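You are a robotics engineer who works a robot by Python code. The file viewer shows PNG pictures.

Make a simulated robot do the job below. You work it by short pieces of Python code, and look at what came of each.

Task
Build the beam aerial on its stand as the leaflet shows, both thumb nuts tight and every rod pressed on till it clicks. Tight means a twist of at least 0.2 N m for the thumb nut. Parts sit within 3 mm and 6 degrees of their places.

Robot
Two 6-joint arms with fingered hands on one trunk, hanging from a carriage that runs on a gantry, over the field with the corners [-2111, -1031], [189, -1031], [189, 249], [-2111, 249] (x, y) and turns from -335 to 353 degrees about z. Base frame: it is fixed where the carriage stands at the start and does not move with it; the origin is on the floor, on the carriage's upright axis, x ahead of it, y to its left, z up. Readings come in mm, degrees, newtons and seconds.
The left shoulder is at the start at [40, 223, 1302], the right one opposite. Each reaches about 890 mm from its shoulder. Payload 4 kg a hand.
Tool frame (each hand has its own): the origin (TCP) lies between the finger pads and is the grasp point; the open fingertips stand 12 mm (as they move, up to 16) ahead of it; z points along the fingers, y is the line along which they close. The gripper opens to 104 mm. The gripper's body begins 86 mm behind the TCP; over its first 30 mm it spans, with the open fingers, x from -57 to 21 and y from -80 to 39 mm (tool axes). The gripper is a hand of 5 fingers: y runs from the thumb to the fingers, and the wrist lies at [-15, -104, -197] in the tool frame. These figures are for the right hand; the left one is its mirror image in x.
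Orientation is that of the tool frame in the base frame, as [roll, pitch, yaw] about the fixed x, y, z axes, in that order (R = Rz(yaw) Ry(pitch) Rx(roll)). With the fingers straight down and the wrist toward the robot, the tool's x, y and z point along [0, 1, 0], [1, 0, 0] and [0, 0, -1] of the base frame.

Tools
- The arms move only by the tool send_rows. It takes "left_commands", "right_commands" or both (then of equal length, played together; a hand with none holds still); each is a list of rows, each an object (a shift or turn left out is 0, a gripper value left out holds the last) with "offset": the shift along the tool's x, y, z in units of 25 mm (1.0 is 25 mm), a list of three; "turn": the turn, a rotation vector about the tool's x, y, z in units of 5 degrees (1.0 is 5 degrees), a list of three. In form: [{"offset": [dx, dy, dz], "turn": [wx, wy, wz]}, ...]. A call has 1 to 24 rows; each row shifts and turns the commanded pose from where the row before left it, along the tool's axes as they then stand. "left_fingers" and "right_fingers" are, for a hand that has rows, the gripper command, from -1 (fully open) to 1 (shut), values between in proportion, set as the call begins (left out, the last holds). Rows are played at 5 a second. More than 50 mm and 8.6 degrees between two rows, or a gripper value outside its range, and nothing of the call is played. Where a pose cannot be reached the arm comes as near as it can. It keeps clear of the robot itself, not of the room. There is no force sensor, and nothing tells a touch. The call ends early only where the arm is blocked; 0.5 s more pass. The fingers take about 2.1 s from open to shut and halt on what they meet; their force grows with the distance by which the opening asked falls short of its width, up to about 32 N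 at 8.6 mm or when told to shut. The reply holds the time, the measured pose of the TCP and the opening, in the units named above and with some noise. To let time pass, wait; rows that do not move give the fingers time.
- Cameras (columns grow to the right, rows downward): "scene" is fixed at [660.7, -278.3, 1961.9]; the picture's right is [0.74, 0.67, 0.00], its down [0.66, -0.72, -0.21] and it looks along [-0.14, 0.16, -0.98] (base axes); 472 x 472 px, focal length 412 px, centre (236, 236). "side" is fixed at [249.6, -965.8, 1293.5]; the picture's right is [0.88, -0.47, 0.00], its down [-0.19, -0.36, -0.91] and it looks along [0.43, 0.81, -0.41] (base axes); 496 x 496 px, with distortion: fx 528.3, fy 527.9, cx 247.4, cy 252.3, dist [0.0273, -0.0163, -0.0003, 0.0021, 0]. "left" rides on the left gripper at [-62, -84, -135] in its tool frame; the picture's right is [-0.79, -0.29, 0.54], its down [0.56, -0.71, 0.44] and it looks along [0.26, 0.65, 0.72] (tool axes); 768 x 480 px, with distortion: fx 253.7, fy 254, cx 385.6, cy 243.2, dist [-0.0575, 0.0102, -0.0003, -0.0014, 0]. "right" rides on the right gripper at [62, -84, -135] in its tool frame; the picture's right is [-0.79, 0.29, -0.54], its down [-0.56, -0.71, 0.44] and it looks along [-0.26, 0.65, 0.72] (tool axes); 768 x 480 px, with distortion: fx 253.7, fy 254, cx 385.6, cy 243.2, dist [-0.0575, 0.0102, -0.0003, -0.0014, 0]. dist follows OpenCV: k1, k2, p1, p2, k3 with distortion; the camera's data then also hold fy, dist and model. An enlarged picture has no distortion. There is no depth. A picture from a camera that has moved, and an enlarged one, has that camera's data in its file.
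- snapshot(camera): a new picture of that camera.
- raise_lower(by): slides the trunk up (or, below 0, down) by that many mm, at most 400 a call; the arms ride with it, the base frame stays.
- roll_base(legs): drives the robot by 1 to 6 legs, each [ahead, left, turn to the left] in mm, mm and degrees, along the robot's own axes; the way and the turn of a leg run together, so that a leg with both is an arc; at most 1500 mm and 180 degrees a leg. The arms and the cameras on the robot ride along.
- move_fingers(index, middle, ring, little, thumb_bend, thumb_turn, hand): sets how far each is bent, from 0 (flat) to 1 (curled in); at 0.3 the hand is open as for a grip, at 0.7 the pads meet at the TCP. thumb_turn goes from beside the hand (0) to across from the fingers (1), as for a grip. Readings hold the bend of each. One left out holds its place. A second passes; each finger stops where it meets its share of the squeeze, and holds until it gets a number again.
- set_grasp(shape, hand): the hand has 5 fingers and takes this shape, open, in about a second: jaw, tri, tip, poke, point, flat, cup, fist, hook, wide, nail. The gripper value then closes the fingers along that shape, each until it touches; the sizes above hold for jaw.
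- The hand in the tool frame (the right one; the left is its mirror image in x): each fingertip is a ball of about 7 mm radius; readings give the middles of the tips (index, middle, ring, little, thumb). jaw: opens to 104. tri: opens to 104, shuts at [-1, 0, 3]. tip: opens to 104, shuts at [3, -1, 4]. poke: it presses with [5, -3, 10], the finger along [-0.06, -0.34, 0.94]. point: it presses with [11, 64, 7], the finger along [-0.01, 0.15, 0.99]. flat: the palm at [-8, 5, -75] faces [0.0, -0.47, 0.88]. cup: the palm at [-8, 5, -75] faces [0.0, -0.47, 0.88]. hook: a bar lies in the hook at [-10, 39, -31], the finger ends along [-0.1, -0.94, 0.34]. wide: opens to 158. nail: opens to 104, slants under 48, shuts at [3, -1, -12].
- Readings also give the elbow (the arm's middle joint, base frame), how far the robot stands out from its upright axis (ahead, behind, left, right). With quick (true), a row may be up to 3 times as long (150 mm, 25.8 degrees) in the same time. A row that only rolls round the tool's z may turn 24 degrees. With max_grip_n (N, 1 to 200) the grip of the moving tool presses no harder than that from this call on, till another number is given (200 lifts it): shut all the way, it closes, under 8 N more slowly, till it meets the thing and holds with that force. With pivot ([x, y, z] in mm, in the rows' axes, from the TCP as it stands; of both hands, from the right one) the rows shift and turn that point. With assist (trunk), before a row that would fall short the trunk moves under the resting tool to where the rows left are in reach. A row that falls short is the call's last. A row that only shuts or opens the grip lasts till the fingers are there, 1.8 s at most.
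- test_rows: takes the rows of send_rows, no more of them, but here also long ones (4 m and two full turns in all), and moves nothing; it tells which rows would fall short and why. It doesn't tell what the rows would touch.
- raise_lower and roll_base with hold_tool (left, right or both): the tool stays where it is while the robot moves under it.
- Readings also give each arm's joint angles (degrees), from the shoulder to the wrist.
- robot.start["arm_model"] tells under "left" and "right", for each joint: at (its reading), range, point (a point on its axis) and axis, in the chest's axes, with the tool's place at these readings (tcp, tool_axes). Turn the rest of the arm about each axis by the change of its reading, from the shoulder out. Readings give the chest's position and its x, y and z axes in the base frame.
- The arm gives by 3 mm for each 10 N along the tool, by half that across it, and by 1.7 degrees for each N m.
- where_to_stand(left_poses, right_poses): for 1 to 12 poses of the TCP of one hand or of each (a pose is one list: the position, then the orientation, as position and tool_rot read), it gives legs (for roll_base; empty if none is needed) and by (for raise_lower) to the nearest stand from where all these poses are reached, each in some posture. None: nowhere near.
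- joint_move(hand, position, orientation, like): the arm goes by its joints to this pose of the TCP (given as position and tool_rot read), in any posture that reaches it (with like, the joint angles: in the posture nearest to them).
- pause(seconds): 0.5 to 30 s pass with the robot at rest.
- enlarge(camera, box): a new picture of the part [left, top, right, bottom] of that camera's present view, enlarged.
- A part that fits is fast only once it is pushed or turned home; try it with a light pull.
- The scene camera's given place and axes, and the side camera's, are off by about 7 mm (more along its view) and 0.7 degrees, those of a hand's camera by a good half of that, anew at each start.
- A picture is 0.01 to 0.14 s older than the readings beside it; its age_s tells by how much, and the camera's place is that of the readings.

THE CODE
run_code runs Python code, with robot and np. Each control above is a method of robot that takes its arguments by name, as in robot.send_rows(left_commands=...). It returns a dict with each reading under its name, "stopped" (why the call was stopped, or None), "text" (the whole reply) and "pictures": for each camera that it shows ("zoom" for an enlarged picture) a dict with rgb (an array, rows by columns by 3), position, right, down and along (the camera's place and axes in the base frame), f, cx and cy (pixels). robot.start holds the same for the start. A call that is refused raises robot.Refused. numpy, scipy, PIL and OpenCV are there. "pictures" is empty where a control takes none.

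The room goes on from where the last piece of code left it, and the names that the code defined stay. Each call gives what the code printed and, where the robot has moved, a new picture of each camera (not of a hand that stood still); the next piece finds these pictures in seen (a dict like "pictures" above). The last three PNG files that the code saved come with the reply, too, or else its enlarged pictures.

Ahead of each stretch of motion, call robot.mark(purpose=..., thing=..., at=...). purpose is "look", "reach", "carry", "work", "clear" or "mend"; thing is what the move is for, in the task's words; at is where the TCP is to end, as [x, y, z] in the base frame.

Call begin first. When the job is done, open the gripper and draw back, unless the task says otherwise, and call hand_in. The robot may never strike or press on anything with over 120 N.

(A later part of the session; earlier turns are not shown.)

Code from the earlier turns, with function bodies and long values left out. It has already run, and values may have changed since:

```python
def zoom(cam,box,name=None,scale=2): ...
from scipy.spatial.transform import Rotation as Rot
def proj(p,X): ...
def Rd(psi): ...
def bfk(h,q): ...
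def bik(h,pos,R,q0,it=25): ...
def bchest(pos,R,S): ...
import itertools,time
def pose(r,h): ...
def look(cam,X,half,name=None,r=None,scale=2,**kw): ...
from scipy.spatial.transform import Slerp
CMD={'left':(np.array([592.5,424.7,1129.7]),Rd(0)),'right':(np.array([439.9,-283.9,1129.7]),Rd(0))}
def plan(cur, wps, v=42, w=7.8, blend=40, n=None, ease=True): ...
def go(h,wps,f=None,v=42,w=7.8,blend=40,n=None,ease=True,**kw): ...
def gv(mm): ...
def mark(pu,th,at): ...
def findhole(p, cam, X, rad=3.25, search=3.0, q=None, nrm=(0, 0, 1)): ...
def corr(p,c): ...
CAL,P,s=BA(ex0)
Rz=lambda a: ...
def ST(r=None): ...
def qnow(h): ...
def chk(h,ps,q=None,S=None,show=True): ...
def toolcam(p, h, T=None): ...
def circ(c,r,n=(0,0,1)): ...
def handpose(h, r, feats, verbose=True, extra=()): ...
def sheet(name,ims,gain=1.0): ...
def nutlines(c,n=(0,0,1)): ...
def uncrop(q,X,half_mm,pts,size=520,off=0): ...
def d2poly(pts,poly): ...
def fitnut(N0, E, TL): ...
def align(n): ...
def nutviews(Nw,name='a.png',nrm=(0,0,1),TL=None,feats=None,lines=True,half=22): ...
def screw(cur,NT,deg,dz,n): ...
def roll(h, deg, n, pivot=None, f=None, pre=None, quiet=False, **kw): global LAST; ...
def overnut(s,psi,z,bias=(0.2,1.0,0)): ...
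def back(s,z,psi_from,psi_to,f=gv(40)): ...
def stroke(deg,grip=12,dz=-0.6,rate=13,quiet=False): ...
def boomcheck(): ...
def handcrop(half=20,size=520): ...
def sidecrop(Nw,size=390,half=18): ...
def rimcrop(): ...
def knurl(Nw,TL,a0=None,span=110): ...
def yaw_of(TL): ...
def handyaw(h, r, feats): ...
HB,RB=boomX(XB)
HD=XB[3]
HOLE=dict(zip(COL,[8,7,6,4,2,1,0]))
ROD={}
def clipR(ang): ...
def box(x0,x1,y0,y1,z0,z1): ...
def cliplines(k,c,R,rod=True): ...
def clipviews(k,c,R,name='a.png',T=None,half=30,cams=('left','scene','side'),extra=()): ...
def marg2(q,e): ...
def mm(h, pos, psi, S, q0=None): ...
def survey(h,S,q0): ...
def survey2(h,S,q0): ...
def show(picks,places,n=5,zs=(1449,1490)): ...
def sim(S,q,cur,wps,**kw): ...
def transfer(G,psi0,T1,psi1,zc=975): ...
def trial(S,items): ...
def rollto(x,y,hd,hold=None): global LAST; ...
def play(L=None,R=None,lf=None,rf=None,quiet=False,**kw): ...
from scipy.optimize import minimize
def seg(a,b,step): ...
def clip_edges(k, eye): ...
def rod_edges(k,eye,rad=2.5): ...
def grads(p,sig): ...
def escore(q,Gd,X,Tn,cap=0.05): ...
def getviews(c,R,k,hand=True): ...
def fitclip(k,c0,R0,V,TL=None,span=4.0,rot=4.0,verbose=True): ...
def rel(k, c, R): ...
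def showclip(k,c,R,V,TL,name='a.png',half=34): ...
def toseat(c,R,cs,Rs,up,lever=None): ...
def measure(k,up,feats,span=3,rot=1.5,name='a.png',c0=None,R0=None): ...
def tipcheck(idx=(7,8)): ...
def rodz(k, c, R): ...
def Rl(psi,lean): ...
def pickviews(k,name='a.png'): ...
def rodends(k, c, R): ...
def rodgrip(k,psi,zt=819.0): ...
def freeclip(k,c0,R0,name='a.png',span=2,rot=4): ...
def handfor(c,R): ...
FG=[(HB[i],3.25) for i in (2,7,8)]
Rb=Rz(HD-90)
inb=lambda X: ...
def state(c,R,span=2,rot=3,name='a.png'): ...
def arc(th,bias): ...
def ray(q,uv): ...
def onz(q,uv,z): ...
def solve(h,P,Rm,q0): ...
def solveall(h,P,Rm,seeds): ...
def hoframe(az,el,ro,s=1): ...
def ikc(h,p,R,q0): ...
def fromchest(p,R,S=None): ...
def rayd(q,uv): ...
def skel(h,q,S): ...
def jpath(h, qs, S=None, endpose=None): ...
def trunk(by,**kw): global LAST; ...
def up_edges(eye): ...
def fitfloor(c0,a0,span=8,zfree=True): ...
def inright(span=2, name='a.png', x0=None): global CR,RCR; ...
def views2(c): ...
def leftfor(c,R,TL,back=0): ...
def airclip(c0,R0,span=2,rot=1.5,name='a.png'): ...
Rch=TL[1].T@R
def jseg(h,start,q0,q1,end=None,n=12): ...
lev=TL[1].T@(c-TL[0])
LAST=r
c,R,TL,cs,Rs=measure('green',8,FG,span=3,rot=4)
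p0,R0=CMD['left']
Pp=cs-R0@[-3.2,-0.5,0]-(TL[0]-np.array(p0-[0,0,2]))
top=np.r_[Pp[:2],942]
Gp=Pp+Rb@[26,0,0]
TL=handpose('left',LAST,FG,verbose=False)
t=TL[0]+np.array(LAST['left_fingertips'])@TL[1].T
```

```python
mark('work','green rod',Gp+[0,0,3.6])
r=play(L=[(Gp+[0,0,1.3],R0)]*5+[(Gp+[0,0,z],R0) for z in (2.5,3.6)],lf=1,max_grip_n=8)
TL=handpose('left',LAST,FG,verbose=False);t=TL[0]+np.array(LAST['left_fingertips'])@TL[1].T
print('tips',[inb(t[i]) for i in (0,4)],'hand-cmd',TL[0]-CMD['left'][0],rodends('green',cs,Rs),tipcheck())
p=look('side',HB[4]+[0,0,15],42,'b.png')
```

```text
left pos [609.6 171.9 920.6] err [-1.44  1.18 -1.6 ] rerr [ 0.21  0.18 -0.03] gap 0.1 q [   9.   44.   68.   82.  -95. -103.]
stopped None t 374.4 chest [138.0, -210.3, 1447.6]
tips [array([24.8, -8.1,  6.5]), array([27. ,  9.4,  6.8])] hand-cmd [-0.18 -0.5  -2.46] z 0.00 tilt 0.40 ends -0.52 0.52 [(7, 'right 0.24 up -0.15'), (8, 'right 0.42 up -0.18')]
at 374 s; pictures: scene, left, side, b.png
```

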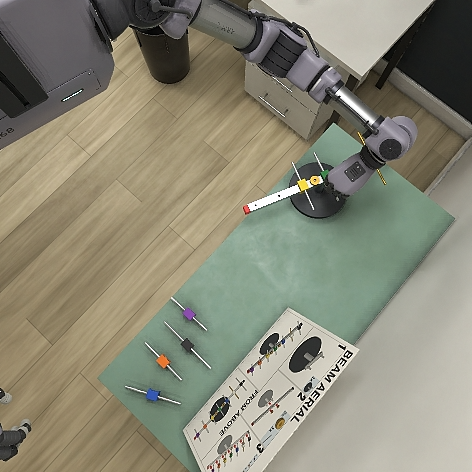

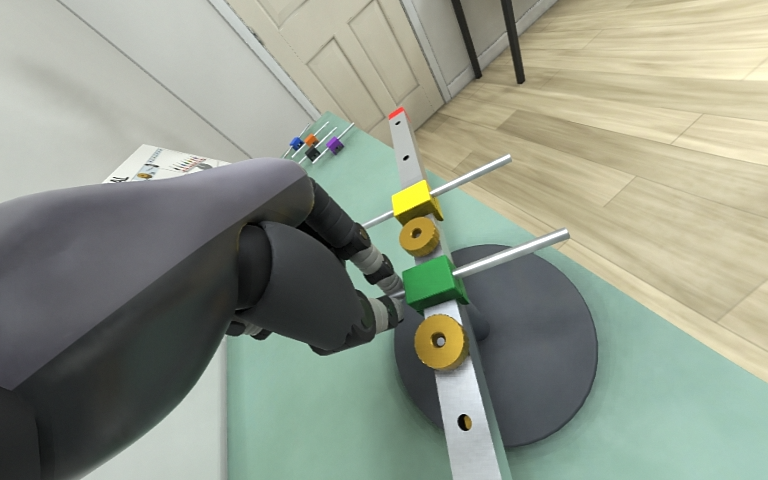

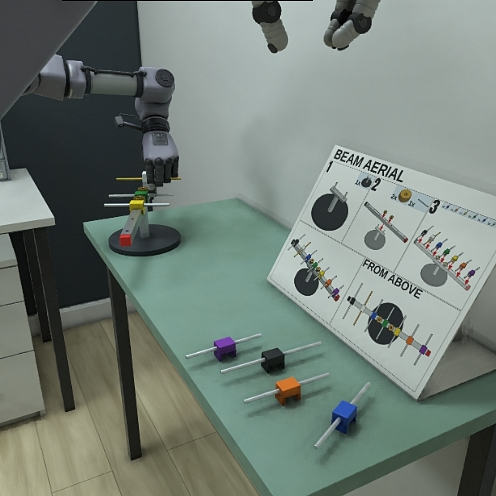

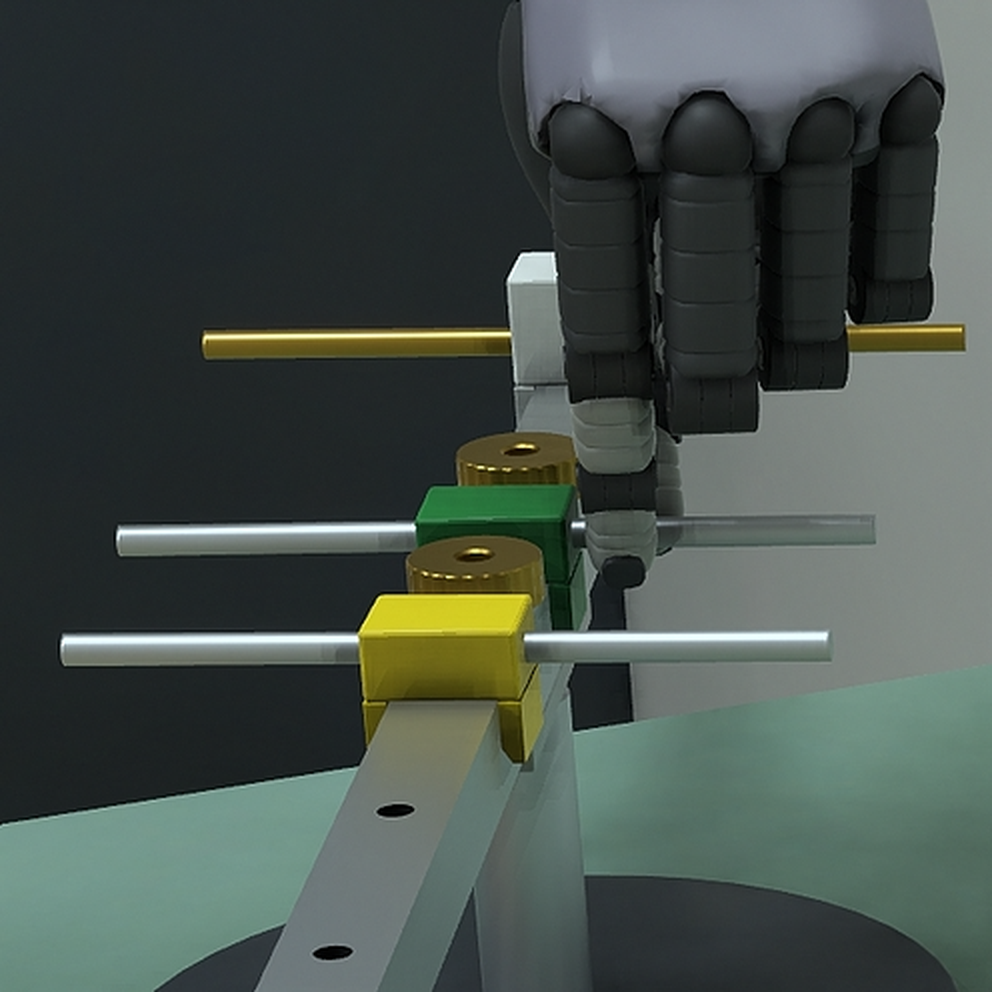

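```python
SS=np.array(list(itertools.product(range(-40,181,30),range(-520,-59,30),range(-75,11,7),(1448,1490,1540))),float);print(len(SS))
def mg(qq,e):
    m=np.minimum.reduce([qq[:,1]-np.interp(qq[:,0],[10,46],[-10,-14]),(qq[:,2]-38)/2,142-qq[:,2],115+qq[:,4],-qq[:,4]-8,162-np.abs(qq[:,3]),170-np.abs(qq[:,5]),qq[:,0]+64]);m[e>0.5]=-50;return m
M={}
for k in('purple','orange','blue','black'):
    c_,a_,L_=ROD[k]
    qq,e=bik('left',*bchest(np.r_[c_[:2],822],Rd(a_-90),SS),[20,0,70,40,-80,-60],50);M[k,'pick']=mg(qq,e)
    for o,q0 in((0,[-25,40,100,0,-75,100]),(-180,[5,45,75,80,-95,-110])):
        qq,e=bik('left',*bchest(HB[HOLE[k]]+[0,0,5],Rd(HD+o),SS),q0,50);M[k,o]=mg(qq,e)
def bestof(keys,n=3):
    m=np.minimum.reduce([M[k] for k in keys]);print(keys)
    for i in np.argsort(-m)[:n]:print('   ',SS[i],round(m[i],1),[round(M[k][i]) for k in keys])
bestof([('purple','pick'),('purple',-180),('orange','pick'),('orange',-180)])
bestof([('purple','pick'),('purple',-180),('orange','pick'),('orange',-180),('blue','pick'),('black','pick')])
bestof([('purple','pick'),('purple',-180),('orange','pick'),('orange',-180),('blue','pick'),('blue',0),('black','pick')])
bestof([('blue','pick'),('blue',0)]);bestof([('blue','pick'),('blue',-180)])
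bestof([('black','pick'),('black',0)]);bestof([('black','pick'),('black',-180)])
bestof([('blue',-180),('black','pick'),('black',0)]);bestof([('blue',0),('black','pick'),('black',0)])
```

```text
4992
[('purple', 'pick'), ('purple', -180), ('orange', 'pick'), ('orange', -180)]
    [  50. -370.  -33. 1448.] 13.2 [24, 21, 14, 13]
    [  50. -340.  -33. 1448.] 12.2 [23, 22, 12, 17]
    [  20. -340.  -40. 1448.] 12.0 [23, 12, 13, 12]
[('purple', 'pick'), ('purple', -180), ('orange', 'pick'), ('orange', -180), ('blue', 'pick'), ('black', 'pick')]
    [  80. -370.  -40. 1490.] 9.6 [23, 11, 16, 11, 10, 17]
    [  50. -400.  -33. 1448.] 8.9 [24, 20, 16, 9, 9, 17]
    [  80. -430.  -33. 1448.] 8.0 [27, 12, 19, 8, 9, 21]
[('purple', 'pick'), ('purple', -180), ('orange', 'pick'), ('orange', -180), ('blue', 'pick'), ('blue', 0), ('black', 'pick')]
    [  80. -370.  -40. 1490.] 9.6 [23, 11, 16, 11, 10, 10, 17]
    [  50. -400.  -33. 1448.] 8.9 [24, 20, 16, 9, 9, 9, 17]
    [  80. -430.  -33. 1448.] 8.0 [27, 12, 19, 8, 9, 8, 21]
[('blue', 'pick'), ('blue', 0)]
    [  80. -370.  -40. 1490.] 9.6 [10, 10]
    [  50. -370.  -40. 1448.] 9.1 [12, 9]
    [  50. -400.  -33. 1448.] 8.9 [9, 9]
[('blue', 'pick'), ('blue', -180)]
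    [ 170. -160.  -61. 1490.] 2.5 [4, 3]
    [ 140. -190.  -54. 1448.] 2.1 [4, 2]
    [ 110. -160.  -54. 1448.] 1.8 [2, 4]
[('black', 'pick'), ('black', 0)]
    [  80. -220.  -40. 1448.] 13.0 [13, 13]
    [  80. -190.  -40. 1448.] 10.9 [11, 14]
    [ 110. -220.  -40. 1490.] 10.4 [11, 10]
[('black', 'pick'), ('black', -180)]
    [ 170.  -70.  -47. 1448.] 0.2 [0, 4]
    [ 170.  -70.  -54. 1448.] 0.2 [5, 0]
    [ 140.  -70.  -40. 1448.] -1.1 [-1, 1]
[('blue', -180), ('black', 'pick'), ('black', 0)]
    [  80. -160.  -40. 1448.] 7.5 [7, 9, 13]
    [ 110. -130.  -47. 1490.] 6.5 [9, 7, 8]
    [ 170. -130.  -54. 1540.] 6.1 [7, 8, 6]
[('blue', 0), ('black', 'pick'), ('black', 0)]
    [ 110. -220.  -40. 1490.] 10.4 [11, 11, 10]
    [  80. -250.  -33. 1448.] 8.6 [17, 10, 9]
    [ 110. -190.  -40. 1490.] 8.5 [14, 9, 14]
at 374 s; pictures: none, as the robot has not moved
```

```python
S2=np.array([[50,-385,-34.5,1448.]]);S3=np.array([[80,-220,-40,1448.]]);CAMS=np.array([249.6,-965.8,1293.5])
for q_ in (qnow('right'),[40,25,127,-131,107,-153],[42,20,127,-131,107,-153],[45,15,127,-131,107,-153],[38,20,130,-131,107,-153]):
    d=skel('right',q_,S2);print(np.round(q_),d,[round(np.linalg.norm(v-CAMS)) for v in d.values()])
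for k,o in(('purple',-180),('orange',-180),('blue',0)):trial(S2[0],[(k,-90,(o,))])
trial(S3[0],[('black',-90,(0,))])
```

```text
[  31.   45.  128. -132.  108. -153.] {'elbow': array([ -58., -878., 1256.]), 'wrist': array([ 158., -817., 1473.]), 'tcp': array([ 260., -867., 1280.]), 'cam': array([ 220., -761., 1414.])} [322, 251, 100, 239]
[  40   25  127 -131  107 -153] {'elbow': array([  59., -838., 1229.]), 'wrist': array([ 190., -781., 1506.]), 'tcp': array([ 350., -773., 1349.]), 'cam': array([ 250., -704., 1476.])} [238, 288, 224, 319]
[  42   20  127 -131  107 -153] {'elbow': array([  87., -824., 1228.]), 'wrist': array([ 197., -770., 1515.]), 'tcp': array([ 365., -747., 1370.]), 'cam': array([ 254., -689., 1492.])} [225, 300, 259, 341]
[  45   15  127 -131  107 -153] {'elbow': array([ 118., -810., 1234.]), 'wrist': array([ 201., -757., 1530.]), 'tcp': array([ 379., -721., 1399.]), 'cam': array([ 255., -672., 1513.])} [212, 319, 296, 367]
[  38   20  130 -131  107 -153] {'elbow': array([  74., -815., 1212.]), 'wrist': array([ 189., -760., 1496.]), 'tcp': array([ 354., -735., 1347.]), 'cam': array([ 245., -678., 1472.])} [245, 295, 259, 339]
== [  50.  -385.   -34.5 1448. ]
purple -180 pick [ -6.  23.  87.  57. -63. -67.] [0.] err 123 marg 0.0 J2 34.0 J6 26.0 step 58.0
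== [  50.  -385.   -34.5 1448. ]
orange -180 pick [ 12.   7.  71.  42. -67. -69.] [0.] err 52 marg 0.0 J2 18.0 J6 38.0 step 38.0
== [  50.  -385.   -34.5 1448. ]
blue 0 pick [ 19.  -2.  60.  21. -48. -39.] [0.] err 250 marg 0.0 J2 9.0 J6 23.0 step 38.0
== [  80. -220.  -40. 1448.]
black 0 pick [ 15.   3.  68.  35. -63. -63.] [0.] err 292 marg 0.0 J2 13.0 J6 22.0 step 30.0
at 374 s; pictures: none, as the robot has not moved
```

```python
def ikw(p,R,q0,S):
    qq,e=bik('left',*bchest(p,R,S),q0,70);return qq[0],e[0]
def jseg(h,start,q0,q1,end=None,n=12,S=None):
    S=ST() if S is None else S;Rw=Rz(S[0,2]);f=np.linspace(0,1,n+1);Qd=np.array(q0)+np.outer(f,np.array(q1)-q0);p,R,_,_=bfk(h,Qd);p=S[0,[0,1,3]]+p@Rw.T;R=Rw@R
    d0=start[0]-p[0];w0=Rot.from_matrix(start[1]@R[0].T).as_rotvec();d1=np.zeros(3) if end is None else end[0]-p[-1];w1=np.zeros(3) if end is None else Rot.from_matrix(end[1]@R[-1].T).as_rotvec()
    p=p+np.outer(1-f,d0)+np.outer(f,d1);R=Rot.from_rotvec(np.outer(1-f,w0)+np.outer(f,w1)).as_matrix()@R
    return [(p[i],R[i]) for i in range(1,n+1)]
for S_,k,o in((S2,'purple',-180),(S2,'orange',-180),(S2,'blue',0),(S3,'black',0)):
    c_,a_,L_=ROD[k];G_=np.r_[c_[:2],822];T_=HB[HOLE[k]]+[0,0,8];q0=[5,45,75,80,-95,-110] if o else [-25,40,100,0,-75,100]
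    print(k)
    for z in(0,60,120):print('  pick +',z,*[np.round(v) for v in ikw(G_+[0,0,z],Rd(a_-90),[20,0,70,40,-80,-60],S_)])
    for z in(0,30,60):print('  place +',z,*[np.round(v) for v in ikw(T_+[0,0,z],Rd(HD+o),q0,S_)])
    qa,_=ikw(G_+[0,0,70],Rd(a_-90),[20,0,70,40,-80,-60],S_);qb_,_=ikw(T_+[0,0,60],Rd(HD+o),q0,S_)
    for p,R in jseg('left',(G_+[0,0,70],Rd(a_-90)),qa,qb_,(T_+[0,0,60],Rd(HD+o)),n=6,S=S_):print('     ',p.round(),'tilt',round(np.degrees(np.arccos(-R[2,2]))))
```

```text
purple
  pick + 0 [ -6.  23.  87.  57. -63. -67.] 0.0
  pick + 60 [ -9.  27. 100.  57. -67. -57.] 0.0
  pick + 120 [-12.  34. 111.  60. -69. -47.] 0.0
  place + 0 [ -48.   78.   80.  136.  -56. -129.] 0.0
  place + 30 [ -66.   99.   77.  164.  -51. -151.] 56.0
  place + 60 [ -64.  103.   81.  164.  -47. -149.] 83.0
      [ 506. -231.  870.] tilt 4
      [ 471. -143.  875.] tilt 6
      [453. -72. 899.] tilt 8
      [454. -23. 930.] tilt 7
      [470.   1. 959.] tilt 4
code151:14: RuntimeWarning: invalid value encountered in arccos
  for p,R in jseg('left',(G_+[0,0,70],Rd(a_-90)),qa,qb_,(T_+[0,0,60],Rd(HD+o)),n=6,S=S_):print('     ',p.round(),'tilt',round(np.degrees(np.arccos(-R[2,2]))))
Traceback (most recent call last):
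  File "code151", line 14, in <module>
    for p,R in jseg('left',(G_+[0,0,70],Rd(a_-90)),qa,qb_,(T_+[0,0,60],Rd(HD+o)),n=6,S=S_):print('     ',p.round(),'tilt',round(np.degrees(np.arccos(-R[2,2]))))
                                                                                                                          ~~~~~^^^^^^^^^^^^^^^^^^^^^^^^^^^^^^^^
ValueError: cannot convert float NaN to integer
at 374 s; pictures: none, as the robot has not moved
```

```python
M={}
for k in('purple','orange','blue','black'):
    c_,a_,L_=ROD[k];ms=[];q0=[20,0,70,40,-80,-60]
    for z in(0,130):
        qq,e=bik('left',*bchest(np.r_[c_[:2],822+z],Rd(a_-90),SS),q0,50);ms.append(mg(qq,e));q0=qq
    M[k,'pick']=np.minimum(*ms)
    for o,q0 in((0,[-25,40,100,0,-75,100]),(-180,[5,45,75,80,-95,-110])):
        ms=[]
        for z in(5,65):
            qq,e=bik('left',*bchest(HB[HOLE[k]]+[0,0,z],Rd(HD+o),SS),q0,50);ms.append(mg(qq,e));q0=qq
        M[k,o]=np.minimum(*ms)
bestof([('purple','pick'),('purple',-180),('orange','pick'),('orange',-180)],4)
bestof([('purple','pick'),('purple',-180),('orange','pick'),('orange',-180),('blue','pick')],4)
bestof([('purple','pick'),('purple',-180),('orange','pick'),('orange',-180),('blue','pick'),('blue',0)],4)
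bestof([('purple','pick'),('purple',0),('orange','pick'),('orange',0),('blue','pick'),('blue',0)],4)
bestof([('blue','pick'),('blue',0)]);bestof([('black','pick'),('black',0)]);bestof([('blue',0),('black','pick'),('black',0)])
```

```text
[('purple', 'pick'), ('purple', -180), ('orange', 'pick'), ('orange', -180)]
    [  50. -400.  -26. 1448.] 9.0 [21, 20, 11, 9]
    [  50. -370.  -26. 1448.] 7.6 [21, 23, 8, 13]
    [  80. -400.  -26. 1490.] 7.4 [19, 19, 9, 7]
    [  50. -370.  -33. 1490.] 7.3 [18, 14, 7, 8]
[('purple', 'pick'), ('purple', -180), ('orange', 'pick'), ('orange', -180), ('blue', 'pick')]
    [  50. -430.  -26. 1448.] 2.8 [21, 17, 13, 3, 3]
    [ 110. -370.  -40. 1540.] 1.4 [19, 1, 10, 7, 3]
    [  50. -400.  -33. 1490.] 1.2 [18, 14, 9, 1, 3]
    [ 110. -400.  -33. 1540.] 1.2 [17, 14, 8, 2, 1]
[('purple', 'pick'), ('purple', -180), ('orange', 'pick'), ('orange', -180), ('blue', 'pick'), ('blue', 0)]
    [  50. -430.  -26. 1448.] 2.3 [21, 17, 13, 3, 3, 2]
    [ 110. -370.  -40. 1540.] 1.4 [19, 1, 10, 7, 3, 4]
    [  50. -400.  -33. 1490.] 0.9 [18, 14, 9, 1, 3, 1]
    [  50. -400.  -26. 1448.] 0.5 [21, 20, 11, 9, 0, 8]
[('purple', 'pick'), ('purple', 0), ('orange', 'pick'), ('orange', 0), ('blue', 'pick'), ('blue', 0)]
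    [ 140. -400.  -33. 1540.] -0.1 [19, 8, 12, 3, 0, 3]
    [ 110. -370.  -40. 1540.] -0.3 [19, 6, 10, 0, 3, 4]
    [  80. -340.  -33. 1490.] -0.6 [20, 18, 9, 7, -1, 0]
    [ 110. -400.  -33. 1540.] -1.0 [17, 12, 8, 7, 1, -1]
[('blue', 'pick'), ('blue', 0)]
    [  80. -400.  -33. 1490.] 4.7 [5, 6]
    [  20. -400.  -33. 1448.] 4.0 [6, 4]
    [ 110. -370.  -40. 1540.] 3.2 [3, 4]
[('black', 'pick'), ('black', 0)]
    [  80. -220.  -40. 1490.] 6.4 [7, 6]
    [ 110. -250.  -33. 1490.] 5.9 [6, 6]
    [ 140. -280.  -33. 1490.] 5.8 [7, 6]
[('blue', 0), ('black', 'pick'), ('black', 0)]
    [ 140. -220.  -40. 1540.] 2.3 [2, 5, 5]
    [  80. -250.  -26. 1448.] 1.4 [17, 1, 7]
    [ 140. -190.  -40. 1540.] 1.2 [6, 1, 9]
at 374 s; pictures: none, as the robot has not moved
```

```python
S2=np.array([[50,-385,-27,1448.]])
for k,o in(('purple',-180),('orange',-180)):trial(S2[0],[(k,-90,(o,))])
p0,R0=CMD['left'];up_=(p0+[-10,-20,88],R0)
mark('clear','green rod',up_[0])
r=play(L=[CMD['left']],lf=gv(24),quiet=True);print('released',LAST['left_position'],rodends('green',cs,Rs))
psL=plan(CMD['left'],[(p0+[0,0,35],R0),up_],v=[18,30],blend=20)
psR,_=jpath('right',[[40,25,127,-131,107,-153]]);chk('left',psL);print(len(psL),len(psR))
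r=play(L=psL,R=psR)
mark('reach','purple rod',ROD['purple'][0]+[0,0,4])
r=robot.set_grasp(shape='tri',hand='left');LAST=r
r=rollto(*S2[0,:3])
```

```text
== [  50. -385.  -27. 1448.]
purple -180 pick [  3.  14.  82.  50. -71. -72.] [0.] err 0 marg 25.0 J2 25.0 J6 53.0 step 13.0
== [  50. -385.  -27. 1448.]
orange -180 pick [ 20.   0.  62.  36. -68. -74.] [0.] err 0 marg 23.0 J2 11.0 J6 66.0 step 10.0
released [611.8, 172.5, 922.0] z 0.00 tilt 0.30 ends -0.39 0.39
left 6 rows; max err 0.0 min margin [66. 68. 53. 67. 20. 71.] min|J6| 90.0 max step 6.0 end [ -0.  57.  91.  97. -90. -87.]
6 5
left pos [ 602.5  151.7 1010.1] err [ 1.46  0.98 -0.1 ] rerr [0.29 0.06 0.07] gap 26.3 q [ -0.  56.  90.  96. -91. -87.]
right pos [ 552.8 -469.  1347.4] err [-0.69  2.06 -1.4 ] rerr [-0.1  -0.13 -0.07] gap 33.8 q [  40.   25.  128. -132.  107. -153.]
stopped None t 377.6 chest [138.3, -210.1, 1447.6]
stopped None [[  49.3  -387.1   -27.23 1449.  ]] [582.5, -137.2, 1010.4] [394.4, -729.9, 1348.2]
at 381 s; pictures: scene, right, left, side, 1374_zoom.png
```

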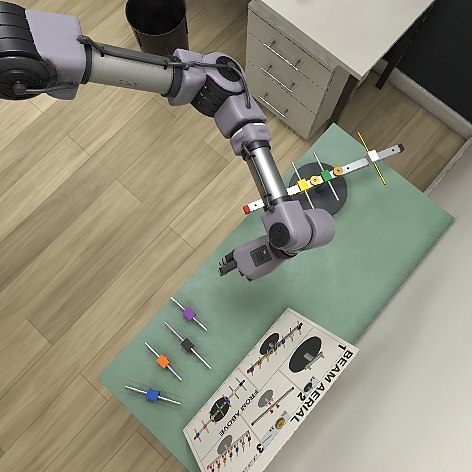

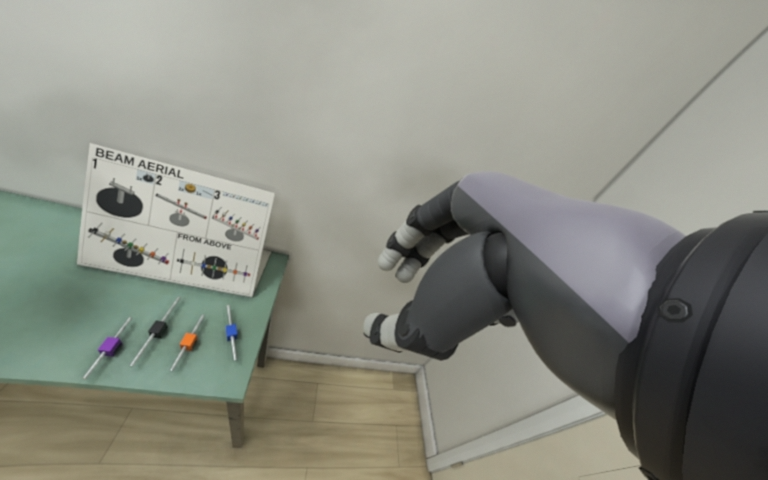

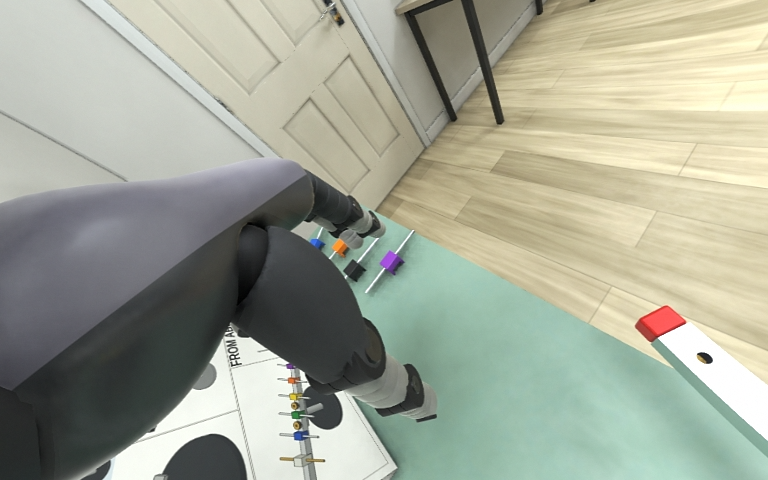

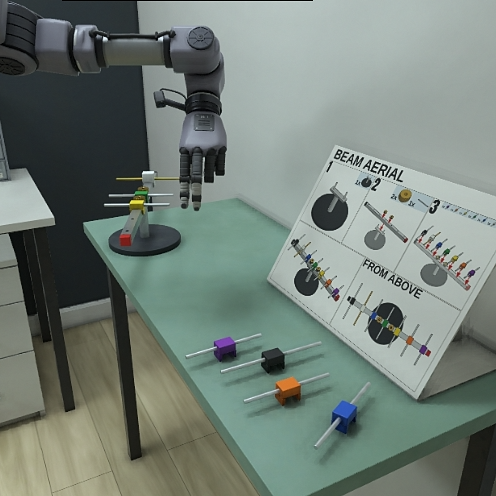

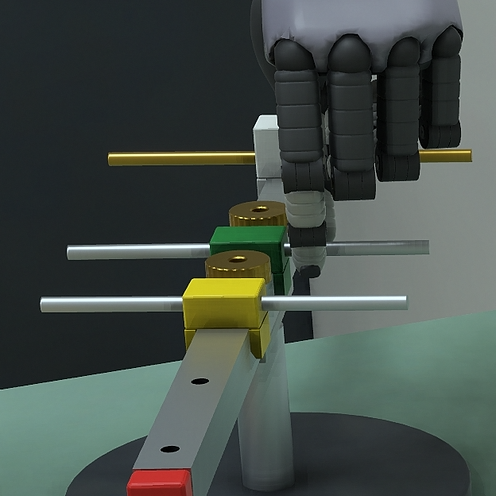

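```python
RW3=Rot.from_rotvec([np.radians(2.3),0,0]).as_matrix()@np.diag([1,-1,-1.]);CW3=np.array([1.6,-0.3,5.7])
def pickpose(k,RW=RW3,CW=CW3):
    c,a,L=ROD[k];Rh=Rz(a)@RW.T;return c-Rh@CW,Rh
k='purple';Gk,Rk=pickpose(k)
ps=plan(CMD['left'],[(Gk+[5,25,85],Rk),(Gk+[0,0,45],Rk),(Gk+[0,0,19],Rk)],v=[42,30,16],blend=40);chk('left',ps)
mark('reach','purple rod',Gk)
r=play(L=ps,lf=gv(36),max_grip_n=30)
T=pickviews(k)
```

```text
left 10 rows; max err 0.0 min margin [63. 40. 45. 70. 27. 88.] min|J6| 71.0 max step 8.0 end [  1.  17.  86.  54. -71. -71.]
left pos [ 550.2 -327.2  843.6] err [1.09 0.39 0.49] rerr [ 0.1   0.2  -0.12] gap 34.0 q [  1.  17.  86.  54. -71. -71.]
stopped None t 383.9 chest [49.0, -387.3, 1449.0]
hand [ 549.02 -329.55  843.64] shift [-1.18 -2.35  0.04] hand-cmd [-0.09 -1.96  0.53]
tips on clip (along rod, across, below top): [(np.float64(-10.2), np.float64(-27.2), np.float64(-15.4)), (np.float64(7.9), np.float64(-27.0), np.float64(-16.1)), (np.float64(-1.2), np.float64(23.8), np.float64(-14.6))]
at 384 s; pictures: scene, left, side, a.png
```

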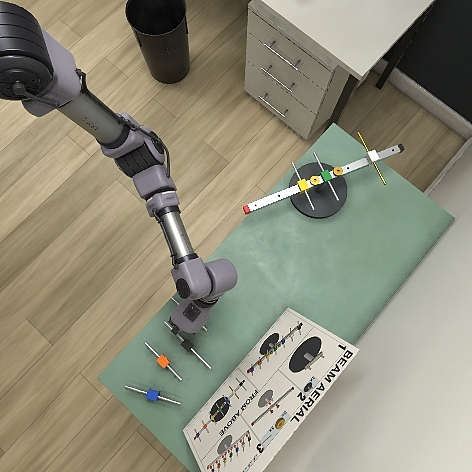

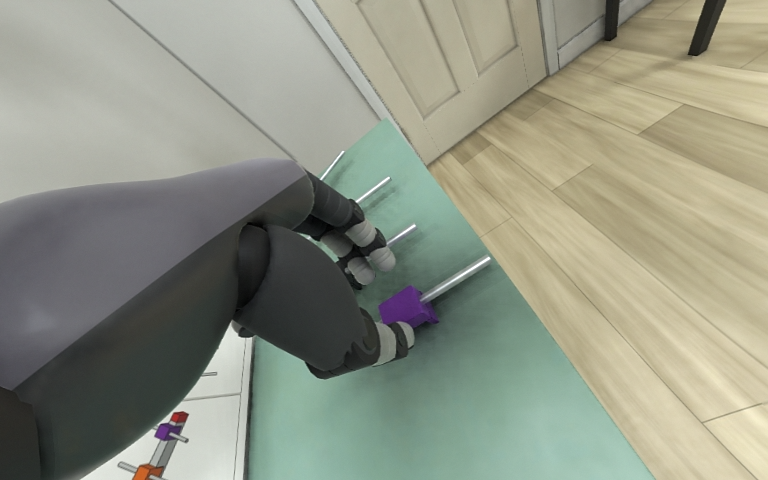

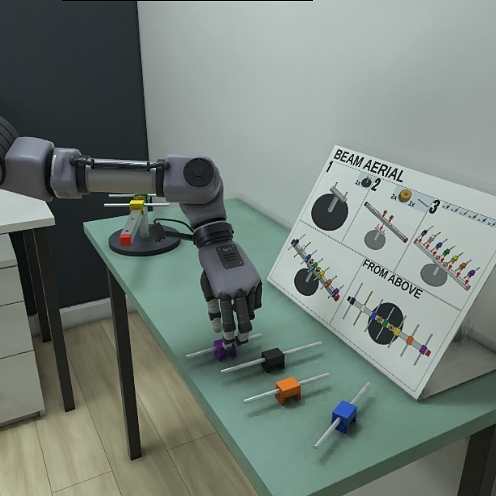

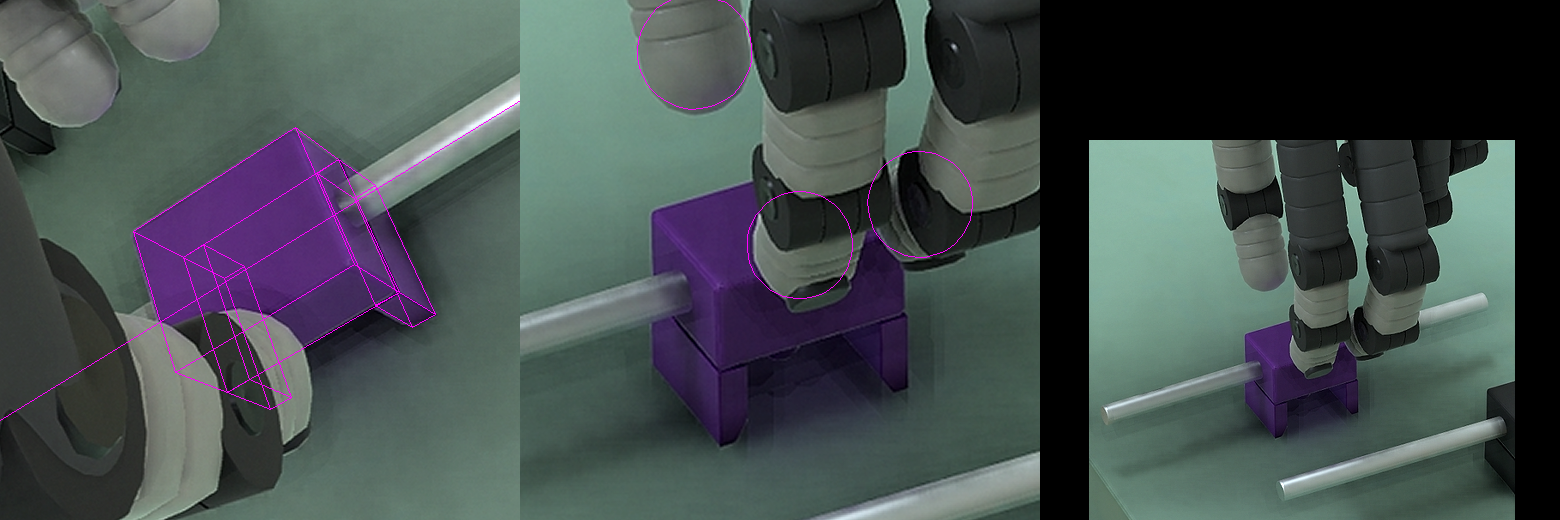

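```python
def grab(k,T,Gk,Rk,force=14):
    G2=Gk-(T[0]-CMD['left'][0])
    go('left',[(G2+[0,0,8],Rk),(G2,Rk)],v=8,blend=4,quiet=True)
    r=play(L=[CMD['left']]*(1 if force>=9 else 5),lf=1,max_grip_n=force)
    c,a,L=ROD[k];TL=pose(LAST,'left');V=getviews(c,Rz(a),k);c,R,TL=fitclip2(k,c,Rz(a),V,TL,span=3,rot=3,sig=1.5);showclip(k,c,R,V,TL)
    t=TL[0]+np.array(LAST['left_fingertips'])@TL[1].T
    print('in tool',TL[1].T@(c-TL[0]),'rot in tool',np.degrees(Rot.from_matrix(TL[1].T@R@np.diag([1,-1,-1.])).as_rotvec()),'tips',[(R.T@(t[i]-c)).round(1) for i in(0,1,4)])
    return c,R,TL
c,R,TL=grab(k,T,Gk,Rk)
```

```text
left pos [ 549.7 -324.8  823.4] err [ 0.51  0.83 -0.17] rerr [ 0.1   0.2  -0.12] gap 18.4 q [  2.  16.  81.  54. -69. -74.]
stopped None t 386.5 chest [49.0, -387.3, 1449.0]
score 196.2 hand shift [-0.41 -0.75 -0.31]
in tool [2.06 0.26 5.42] rot in tool [ 3.89  0.03 -0.02] tips [array([ -8.9, -14.3,   2.7]), array([  7.7, -15.4,   3.8]), array([-0.8, 16.2,  1.1])]
at 386 s; pictures: scene, left, side, a.png
```

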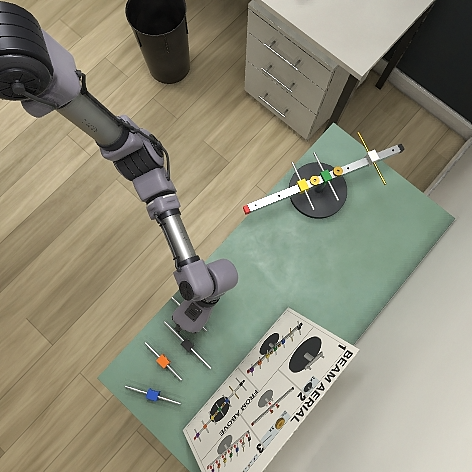

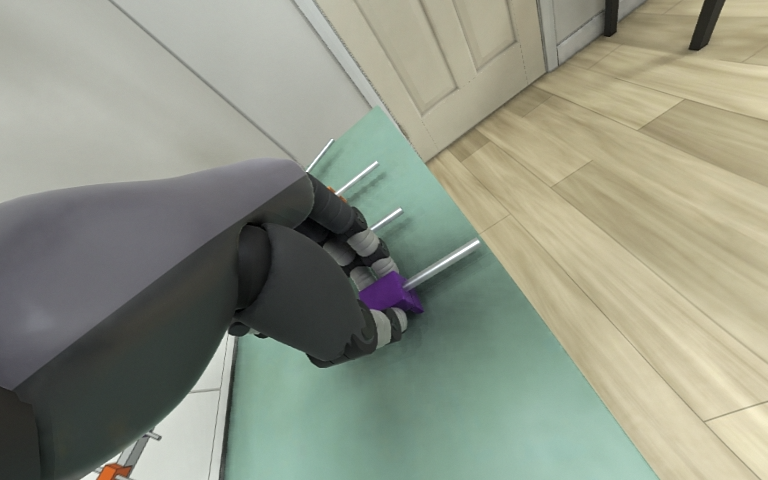

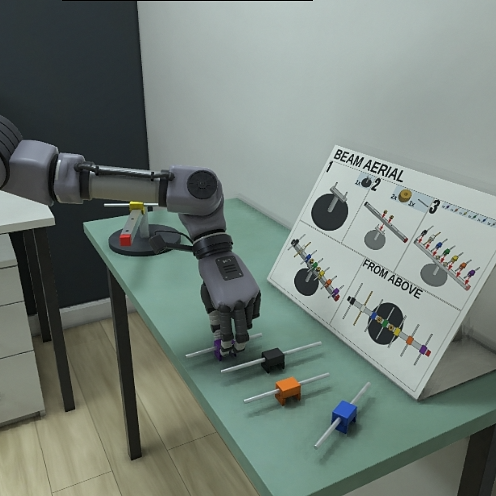

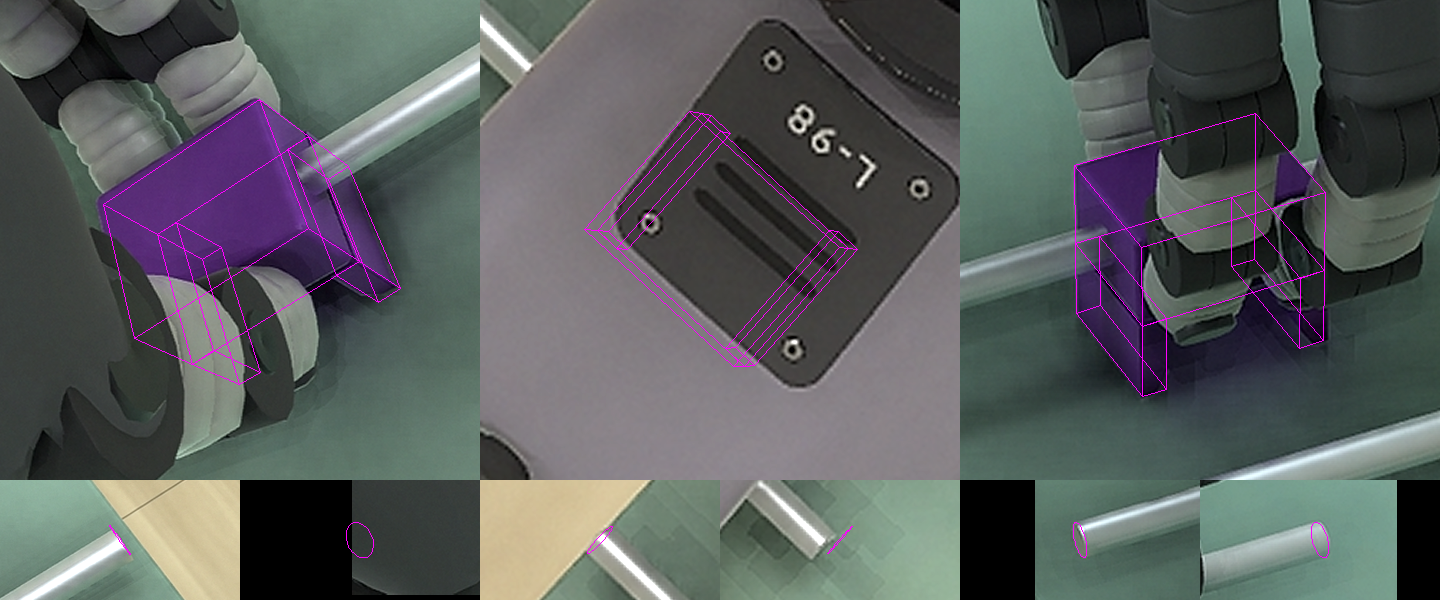

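```python
def measure2(k,up,feats,span=3,rot=2,name='a.png',R0=None):
    TL=handpose('left',LAST,feats,verbose=False);c0=HB[HOLE[k]]+[0,0,7+up];R0=Rz(HD-90) if R0 is None else R0
    V=getviews(c0,R0,k);c,R,TL=fitclip2(k,c0,R0,V,TL,span=span,rot=rot,sig=np.array([0.45,0.45,1.0]));cs,Rs=rel(k,c,R)
    t=TL[0]+np.array(LAST['left_fingertips'])@TL[1].T
    print('in tool',TL[1].T@(c-TL[0]),'hand-cmd',TL[0]-CMD['left'][0],'tips',[(Rb.T@(t[i]-HB[HOLE[k]])).round(1).tolist() for i in(0,1,4)]);showclip(k,c,R,V,TL,name);return c,R,TL,cs,Rs
def carry(k,c,R,TL,Rt,zc=972,up=19):
    global Rch,lev
    Rch=TL[1].T@R;lev=TL[1].T@(c-TL[0]);Ph,Rh=handfor(HB[HOLE[k]]+[0,0,7+up],Rt)
    p0,R0=CMD['left'];sl=Slerp([0,1],Rot.from_matrix([R0,Rh]));wp=[(p0+[0,0,60],R0)]
    for f in(0.3,0.6,0.85):
        X=p0*(1-f)+Ph*f;X[2]=zc-(25 if f<0.5 else 0);wp.append((X,sl(f).as_matrix()))
    wp+=[(np.r_[Ph[:2],zc-8],Rh),(Ph,Rh)]
    return plan(CMD['left'],wp,v=[24,40,40,40,34,16])
ps=carry(k,c,R,TL,Rz(HD-90));chk('left',ps+[(ps[-1][0]-[0,0,25],ps[-1][1])])
mark('carry','purple rod',ps[-1][0])
r=play(L=ps)
FP=[(HB[7],3.25),(HB[2],3.25)]
c,R,TL,cs,Rs=measure2(k,19,FP,span=4,rot=3)
```

```text
left 15 rows; max err 0.0 min margin [29. 40. 38. 35. 38. 53.] min|J6| 57.0 max step 12.0 end [ -23.   64.   76.  111.  -77. -118.]
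left pos [494.1   2.1 941.4] err [-0.45  1.36  0.71] rerr [ 0.2  -0.02  0.21] gap 18.1 q [ -29.   71.   80.  119.  -72. -118.]
stopped None t 390.2 chest [49.0, -387.3, 1449.0]
score 206.6 hand shift [-0.39  0.27 -0.75]
purple origin [ 0.04 -4.84 22.11] peg tip [ 0.26 -4.37] turn [ 1.82 -0.85 -0.08]
in tool [3.74 5.35 2.62] hand-cmd [-1.48  0.74 -0.01] tips [[-11.2, -15.7, 28.5], [6.1, -15.4, 29.7], [-4.0, 15.8, 27.5]]
at 390 s; pictures: scene, left, side, a.png
```

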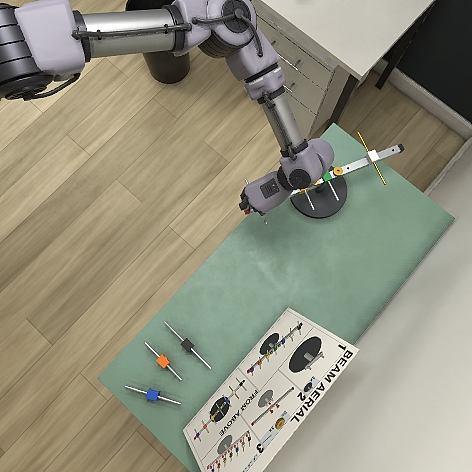

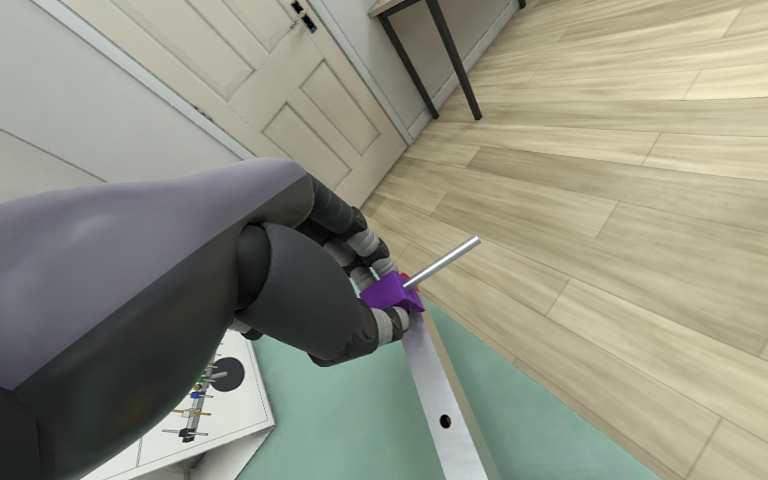

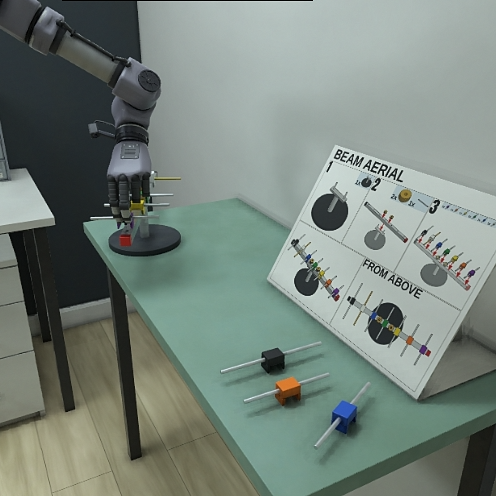

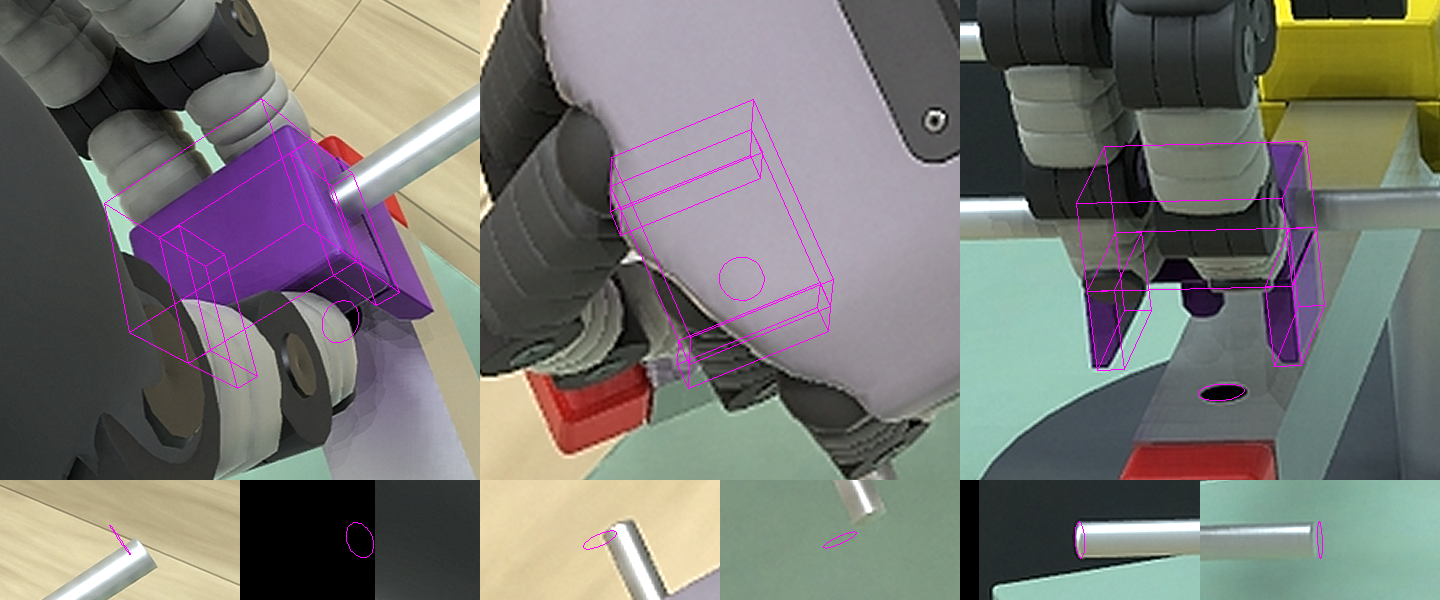

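```python
def measure2(k,feats,span=1,rot=2,name='a.png'):
    global Rch,lev
    TL=handpose('left',LAST,feats,verbose=False);c0=TL[0]+TL[1]@lev;R0=TL[1]@Rch
    V=getviews(c0,R0,k);c,R,TL=fitclip2(k,c0,R0,V,TL,span=span,rot=rot,sig=np.array([0.45,0.45,1.0]));cs,Rs=rel(k,c,R)
    t=TL[0]+np.array(LAST['left_fingertips'])@TL[1].T;lev=TL[1].T@(c-TL[0]);Rch=TL[1].T@R
    print('in tool',lev,'hand-cmd',TL[0]-CMD['left'][0],'tips',[(Rb.T@(t[i]-HB[HOLE[k]])).round(1).tolist() for i in(0,1,4)]);showclip(k,c,R,V,TL,name);return c,R,TL,cs,Rs
c,R,TL,cs,Rs=measure2(k,FP)
```

```text
score 206.3 hand shift [ 0.45 -0.28 -0.38]
purple origin [-1.32 -1.25 18.89] peg tip [-1.16 -0.77] turn [ 1.85 -0.62  0.76]
in tool [1.41 1.39 5.96] hand-cmd [-0.65  0.19  0.37] tips [[-10.2, -15.8, 28.9], [7.1, -15.5, 30.1], [-3.0, 15.7, 27.9]]
at 390 s; pictures: a.png
```

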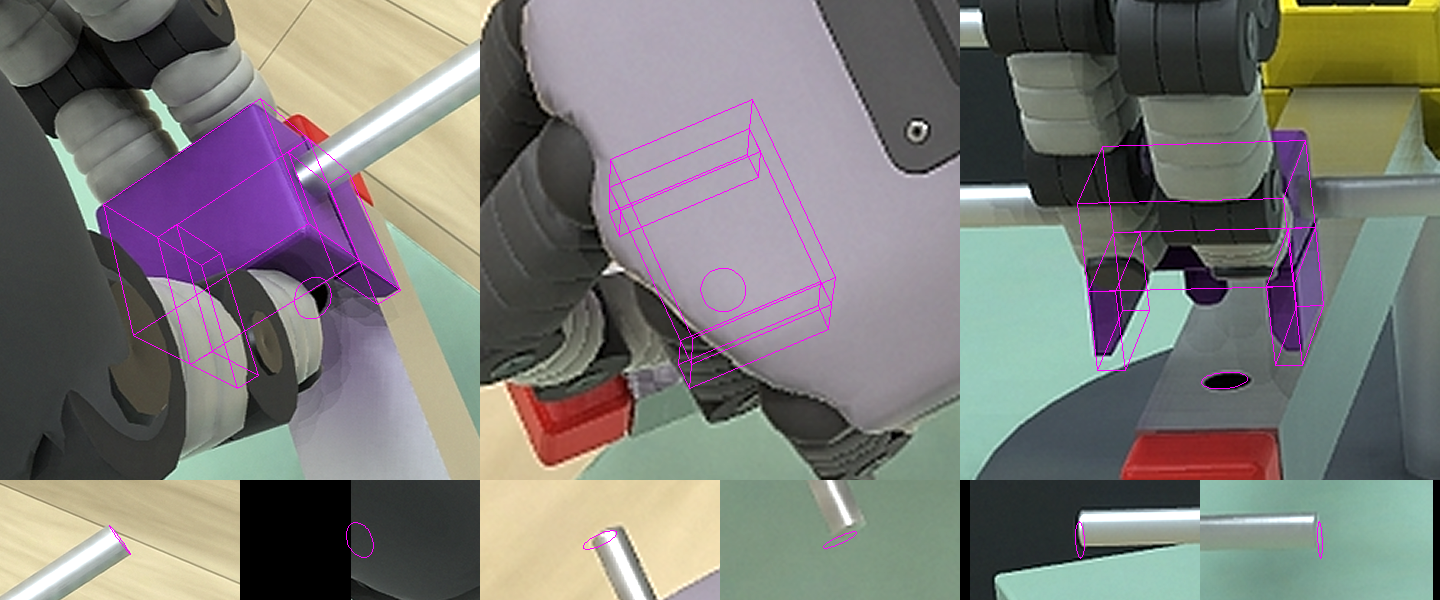

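```python
def measure2(k,feats,name='a.png',rad=2.5):
    global Rch,lev
    p0,R0=pose(LAST,'left');base=robot.snapshot(camera='left')['pictures']['left'];ob=[]
    for X,rd in feats:
        q=toolcam(base,'left',(p0,R0));u,v=proj(q,X)
        if not(8<u<760 and 8<v<472) or (X-q['position'])@q['along']<20: continue
        u=np.clip(u,66,702);v=np.clip(v,41,439);p=zoom('left',[int(u-65),int(v-40),int(u+65),int(v+40)])
        uv,d,s_=findhole(p,'left',X,rd,search=4,q=toolcam(p,'left',(p0,R0)))
        if s_>6: ob.append((p,X,uv))
    c0=p0+R0@lev;Rc0=R0@Rch;V=getviews(c0,Rc0,k);M_=[]
    for cam,p in V:
        q=toolcam(p,'left',(p0,R0)) if cam=='left' else corr(p,CAL[cam]);eye=Rc0.T@(q['position']-c0);s=q['f']/((c0-q['position'])@q['along'])
        Xc,Tc=clip_edges(k,eye);Xr,Tr=rod_edges(k,eye,rad)
        X,Tn=(Xr,Tr) if cam=='scene' else (np.vstack([Xc,Xr]),np.vstack([Tc,Tr]))
        M_.append((cam,toolcam(p,'left') if cam=='left' else q,X,Tn,[grads(p,max(0.9,0.45*s)),grads(p,max(0.7,0.2*s))]))
    def un(x):
        Rh=Rot.from_rotvec(np.radians(x[9:12])).as_matrix()@R0
        return p0+x[:3],Rh,lev+x[3:6],Rch@Rot.from_rotvec(np.radians(x[6:9])).as_matrix()
    def sc(x,l,cams=('left','scene','side')):
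        ph,Rh,lv,Rc=un(x);tot=0
        for cam,q,X,Tn,Gs in M_:
            if cam not in cams:continue
            cc,RR_=(lv,Rc) if cam=='left' else (ph+Rh@lv,Rh@Rc)
            tot+=escore(q,Gs[l],cc+X@RR_.T,Tn@RR_.T)
        if 'side' in cams:
            for p,X,uv in ob:
                q=toolcam(p,'left',(ph,Rh));e=np.linalg.norm(proj(q,X)-uv)*np.linalg.norm(X-q['position'])/q['f']/0.15;tot-=4*(np.sqrt(1+e*e/2)-1)
        return tot-0.5*np.sum((x[:3]/2.5)**2)-np.sum((x[3:6]/1.0)**2)-np.sum((x[9:12]/0.12)**2)
    def opt(x,idx,st,l,cams=('left','scene','side'),n=600):
        def f(y):
            z=x.copy();z[idx]=y;return -sc(z,l,cams)
        y0=x[idx];s=minimize(f,y0,method='Nelder-Mead',options=dict(initial_simplex=np.vstack([y0,y0+np.diag(st)]),maxfev=n,xatol=.01,fatol=.01));z=x.copy();z[idx]=s.x;return z
    x=np.zeros(12)
    D=[np.r_[0,0,0,0,a,b,0,t,w,0,0,0] for a in(-1.5,-.75,0,.75,1.5) for b in(-.75,0,.75) for t in(-3,-1.5,0,1.5,3) for w in(-3,-1.5,0,1.5,3)];x=D[int(np.argmax([sc(d,0,('left',)) for d in D]))]
    x=opt(x,list(range(3,9)),[.4,.4,.4,1.5,.6,.6],0,('left',))
    g=np.arange(-3.5,3.6,0.7);D=[np.r_[a,b,z,x[3:]] for a in g for b in g for z in np.arange(-4.2,4.3,0.6)];x=D[int(np.argmax([sc(d,0) for d in D]))]
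    st=np.array([.3,.3,.3,.3,.3,.3,1.2,.5,.5,.1,.1,.1])
    for l in(0,0,1,1):x=opt(x,list(range(12)),st*(1 if l==0 else .6),l,n=700)
    ph,Rh,lev,Rch=un(x);TL=(ph,Rh);c=ph+Rh@lev;R=Rh@Rch;print('score',round(sc(x,1)),'holes',len(ob),'hand shift',x[:3].round(1),'in-hand change',x[3:9].round(1));cs,Rs=rel(k,c,R)
    t=TL[0]+np.array(LAST['left_fingertips'])@TL[1].T
    print('in tool',lev,'hand-cmd',TL[0]-CMD['left'][0],'tips',[(Rb.T@(t[i]-HB[HOLE[k]])).round(1).tolist() for i in(0,1,4)]);showclip(k,c,R,V,TL,name);return c,R,TL,cs,Rs
c,R,TL,cs,Rs=measure2(k,FP)
```

```text
score 154 holes 1 hand shift [-0.3 -1.  -0. ] in-hand change [ 0.1 -0.5 -0.6  1.  -0.5 -0.2]
purple origin [-1.37 -0.62 19.77] peg tip [-1.08  0.11] turn [ 2.79 -1.12  0.66]
in tool [1.51 0.86 5.39] hand-cmd [-0.76  0.32  0.7 ] tips [[-10.3, -15.8, 29.3], [7.0, -15.4, 30.4], [-3.2, 15.8, 28.2]]
at 390 s; pictures: a.png
```

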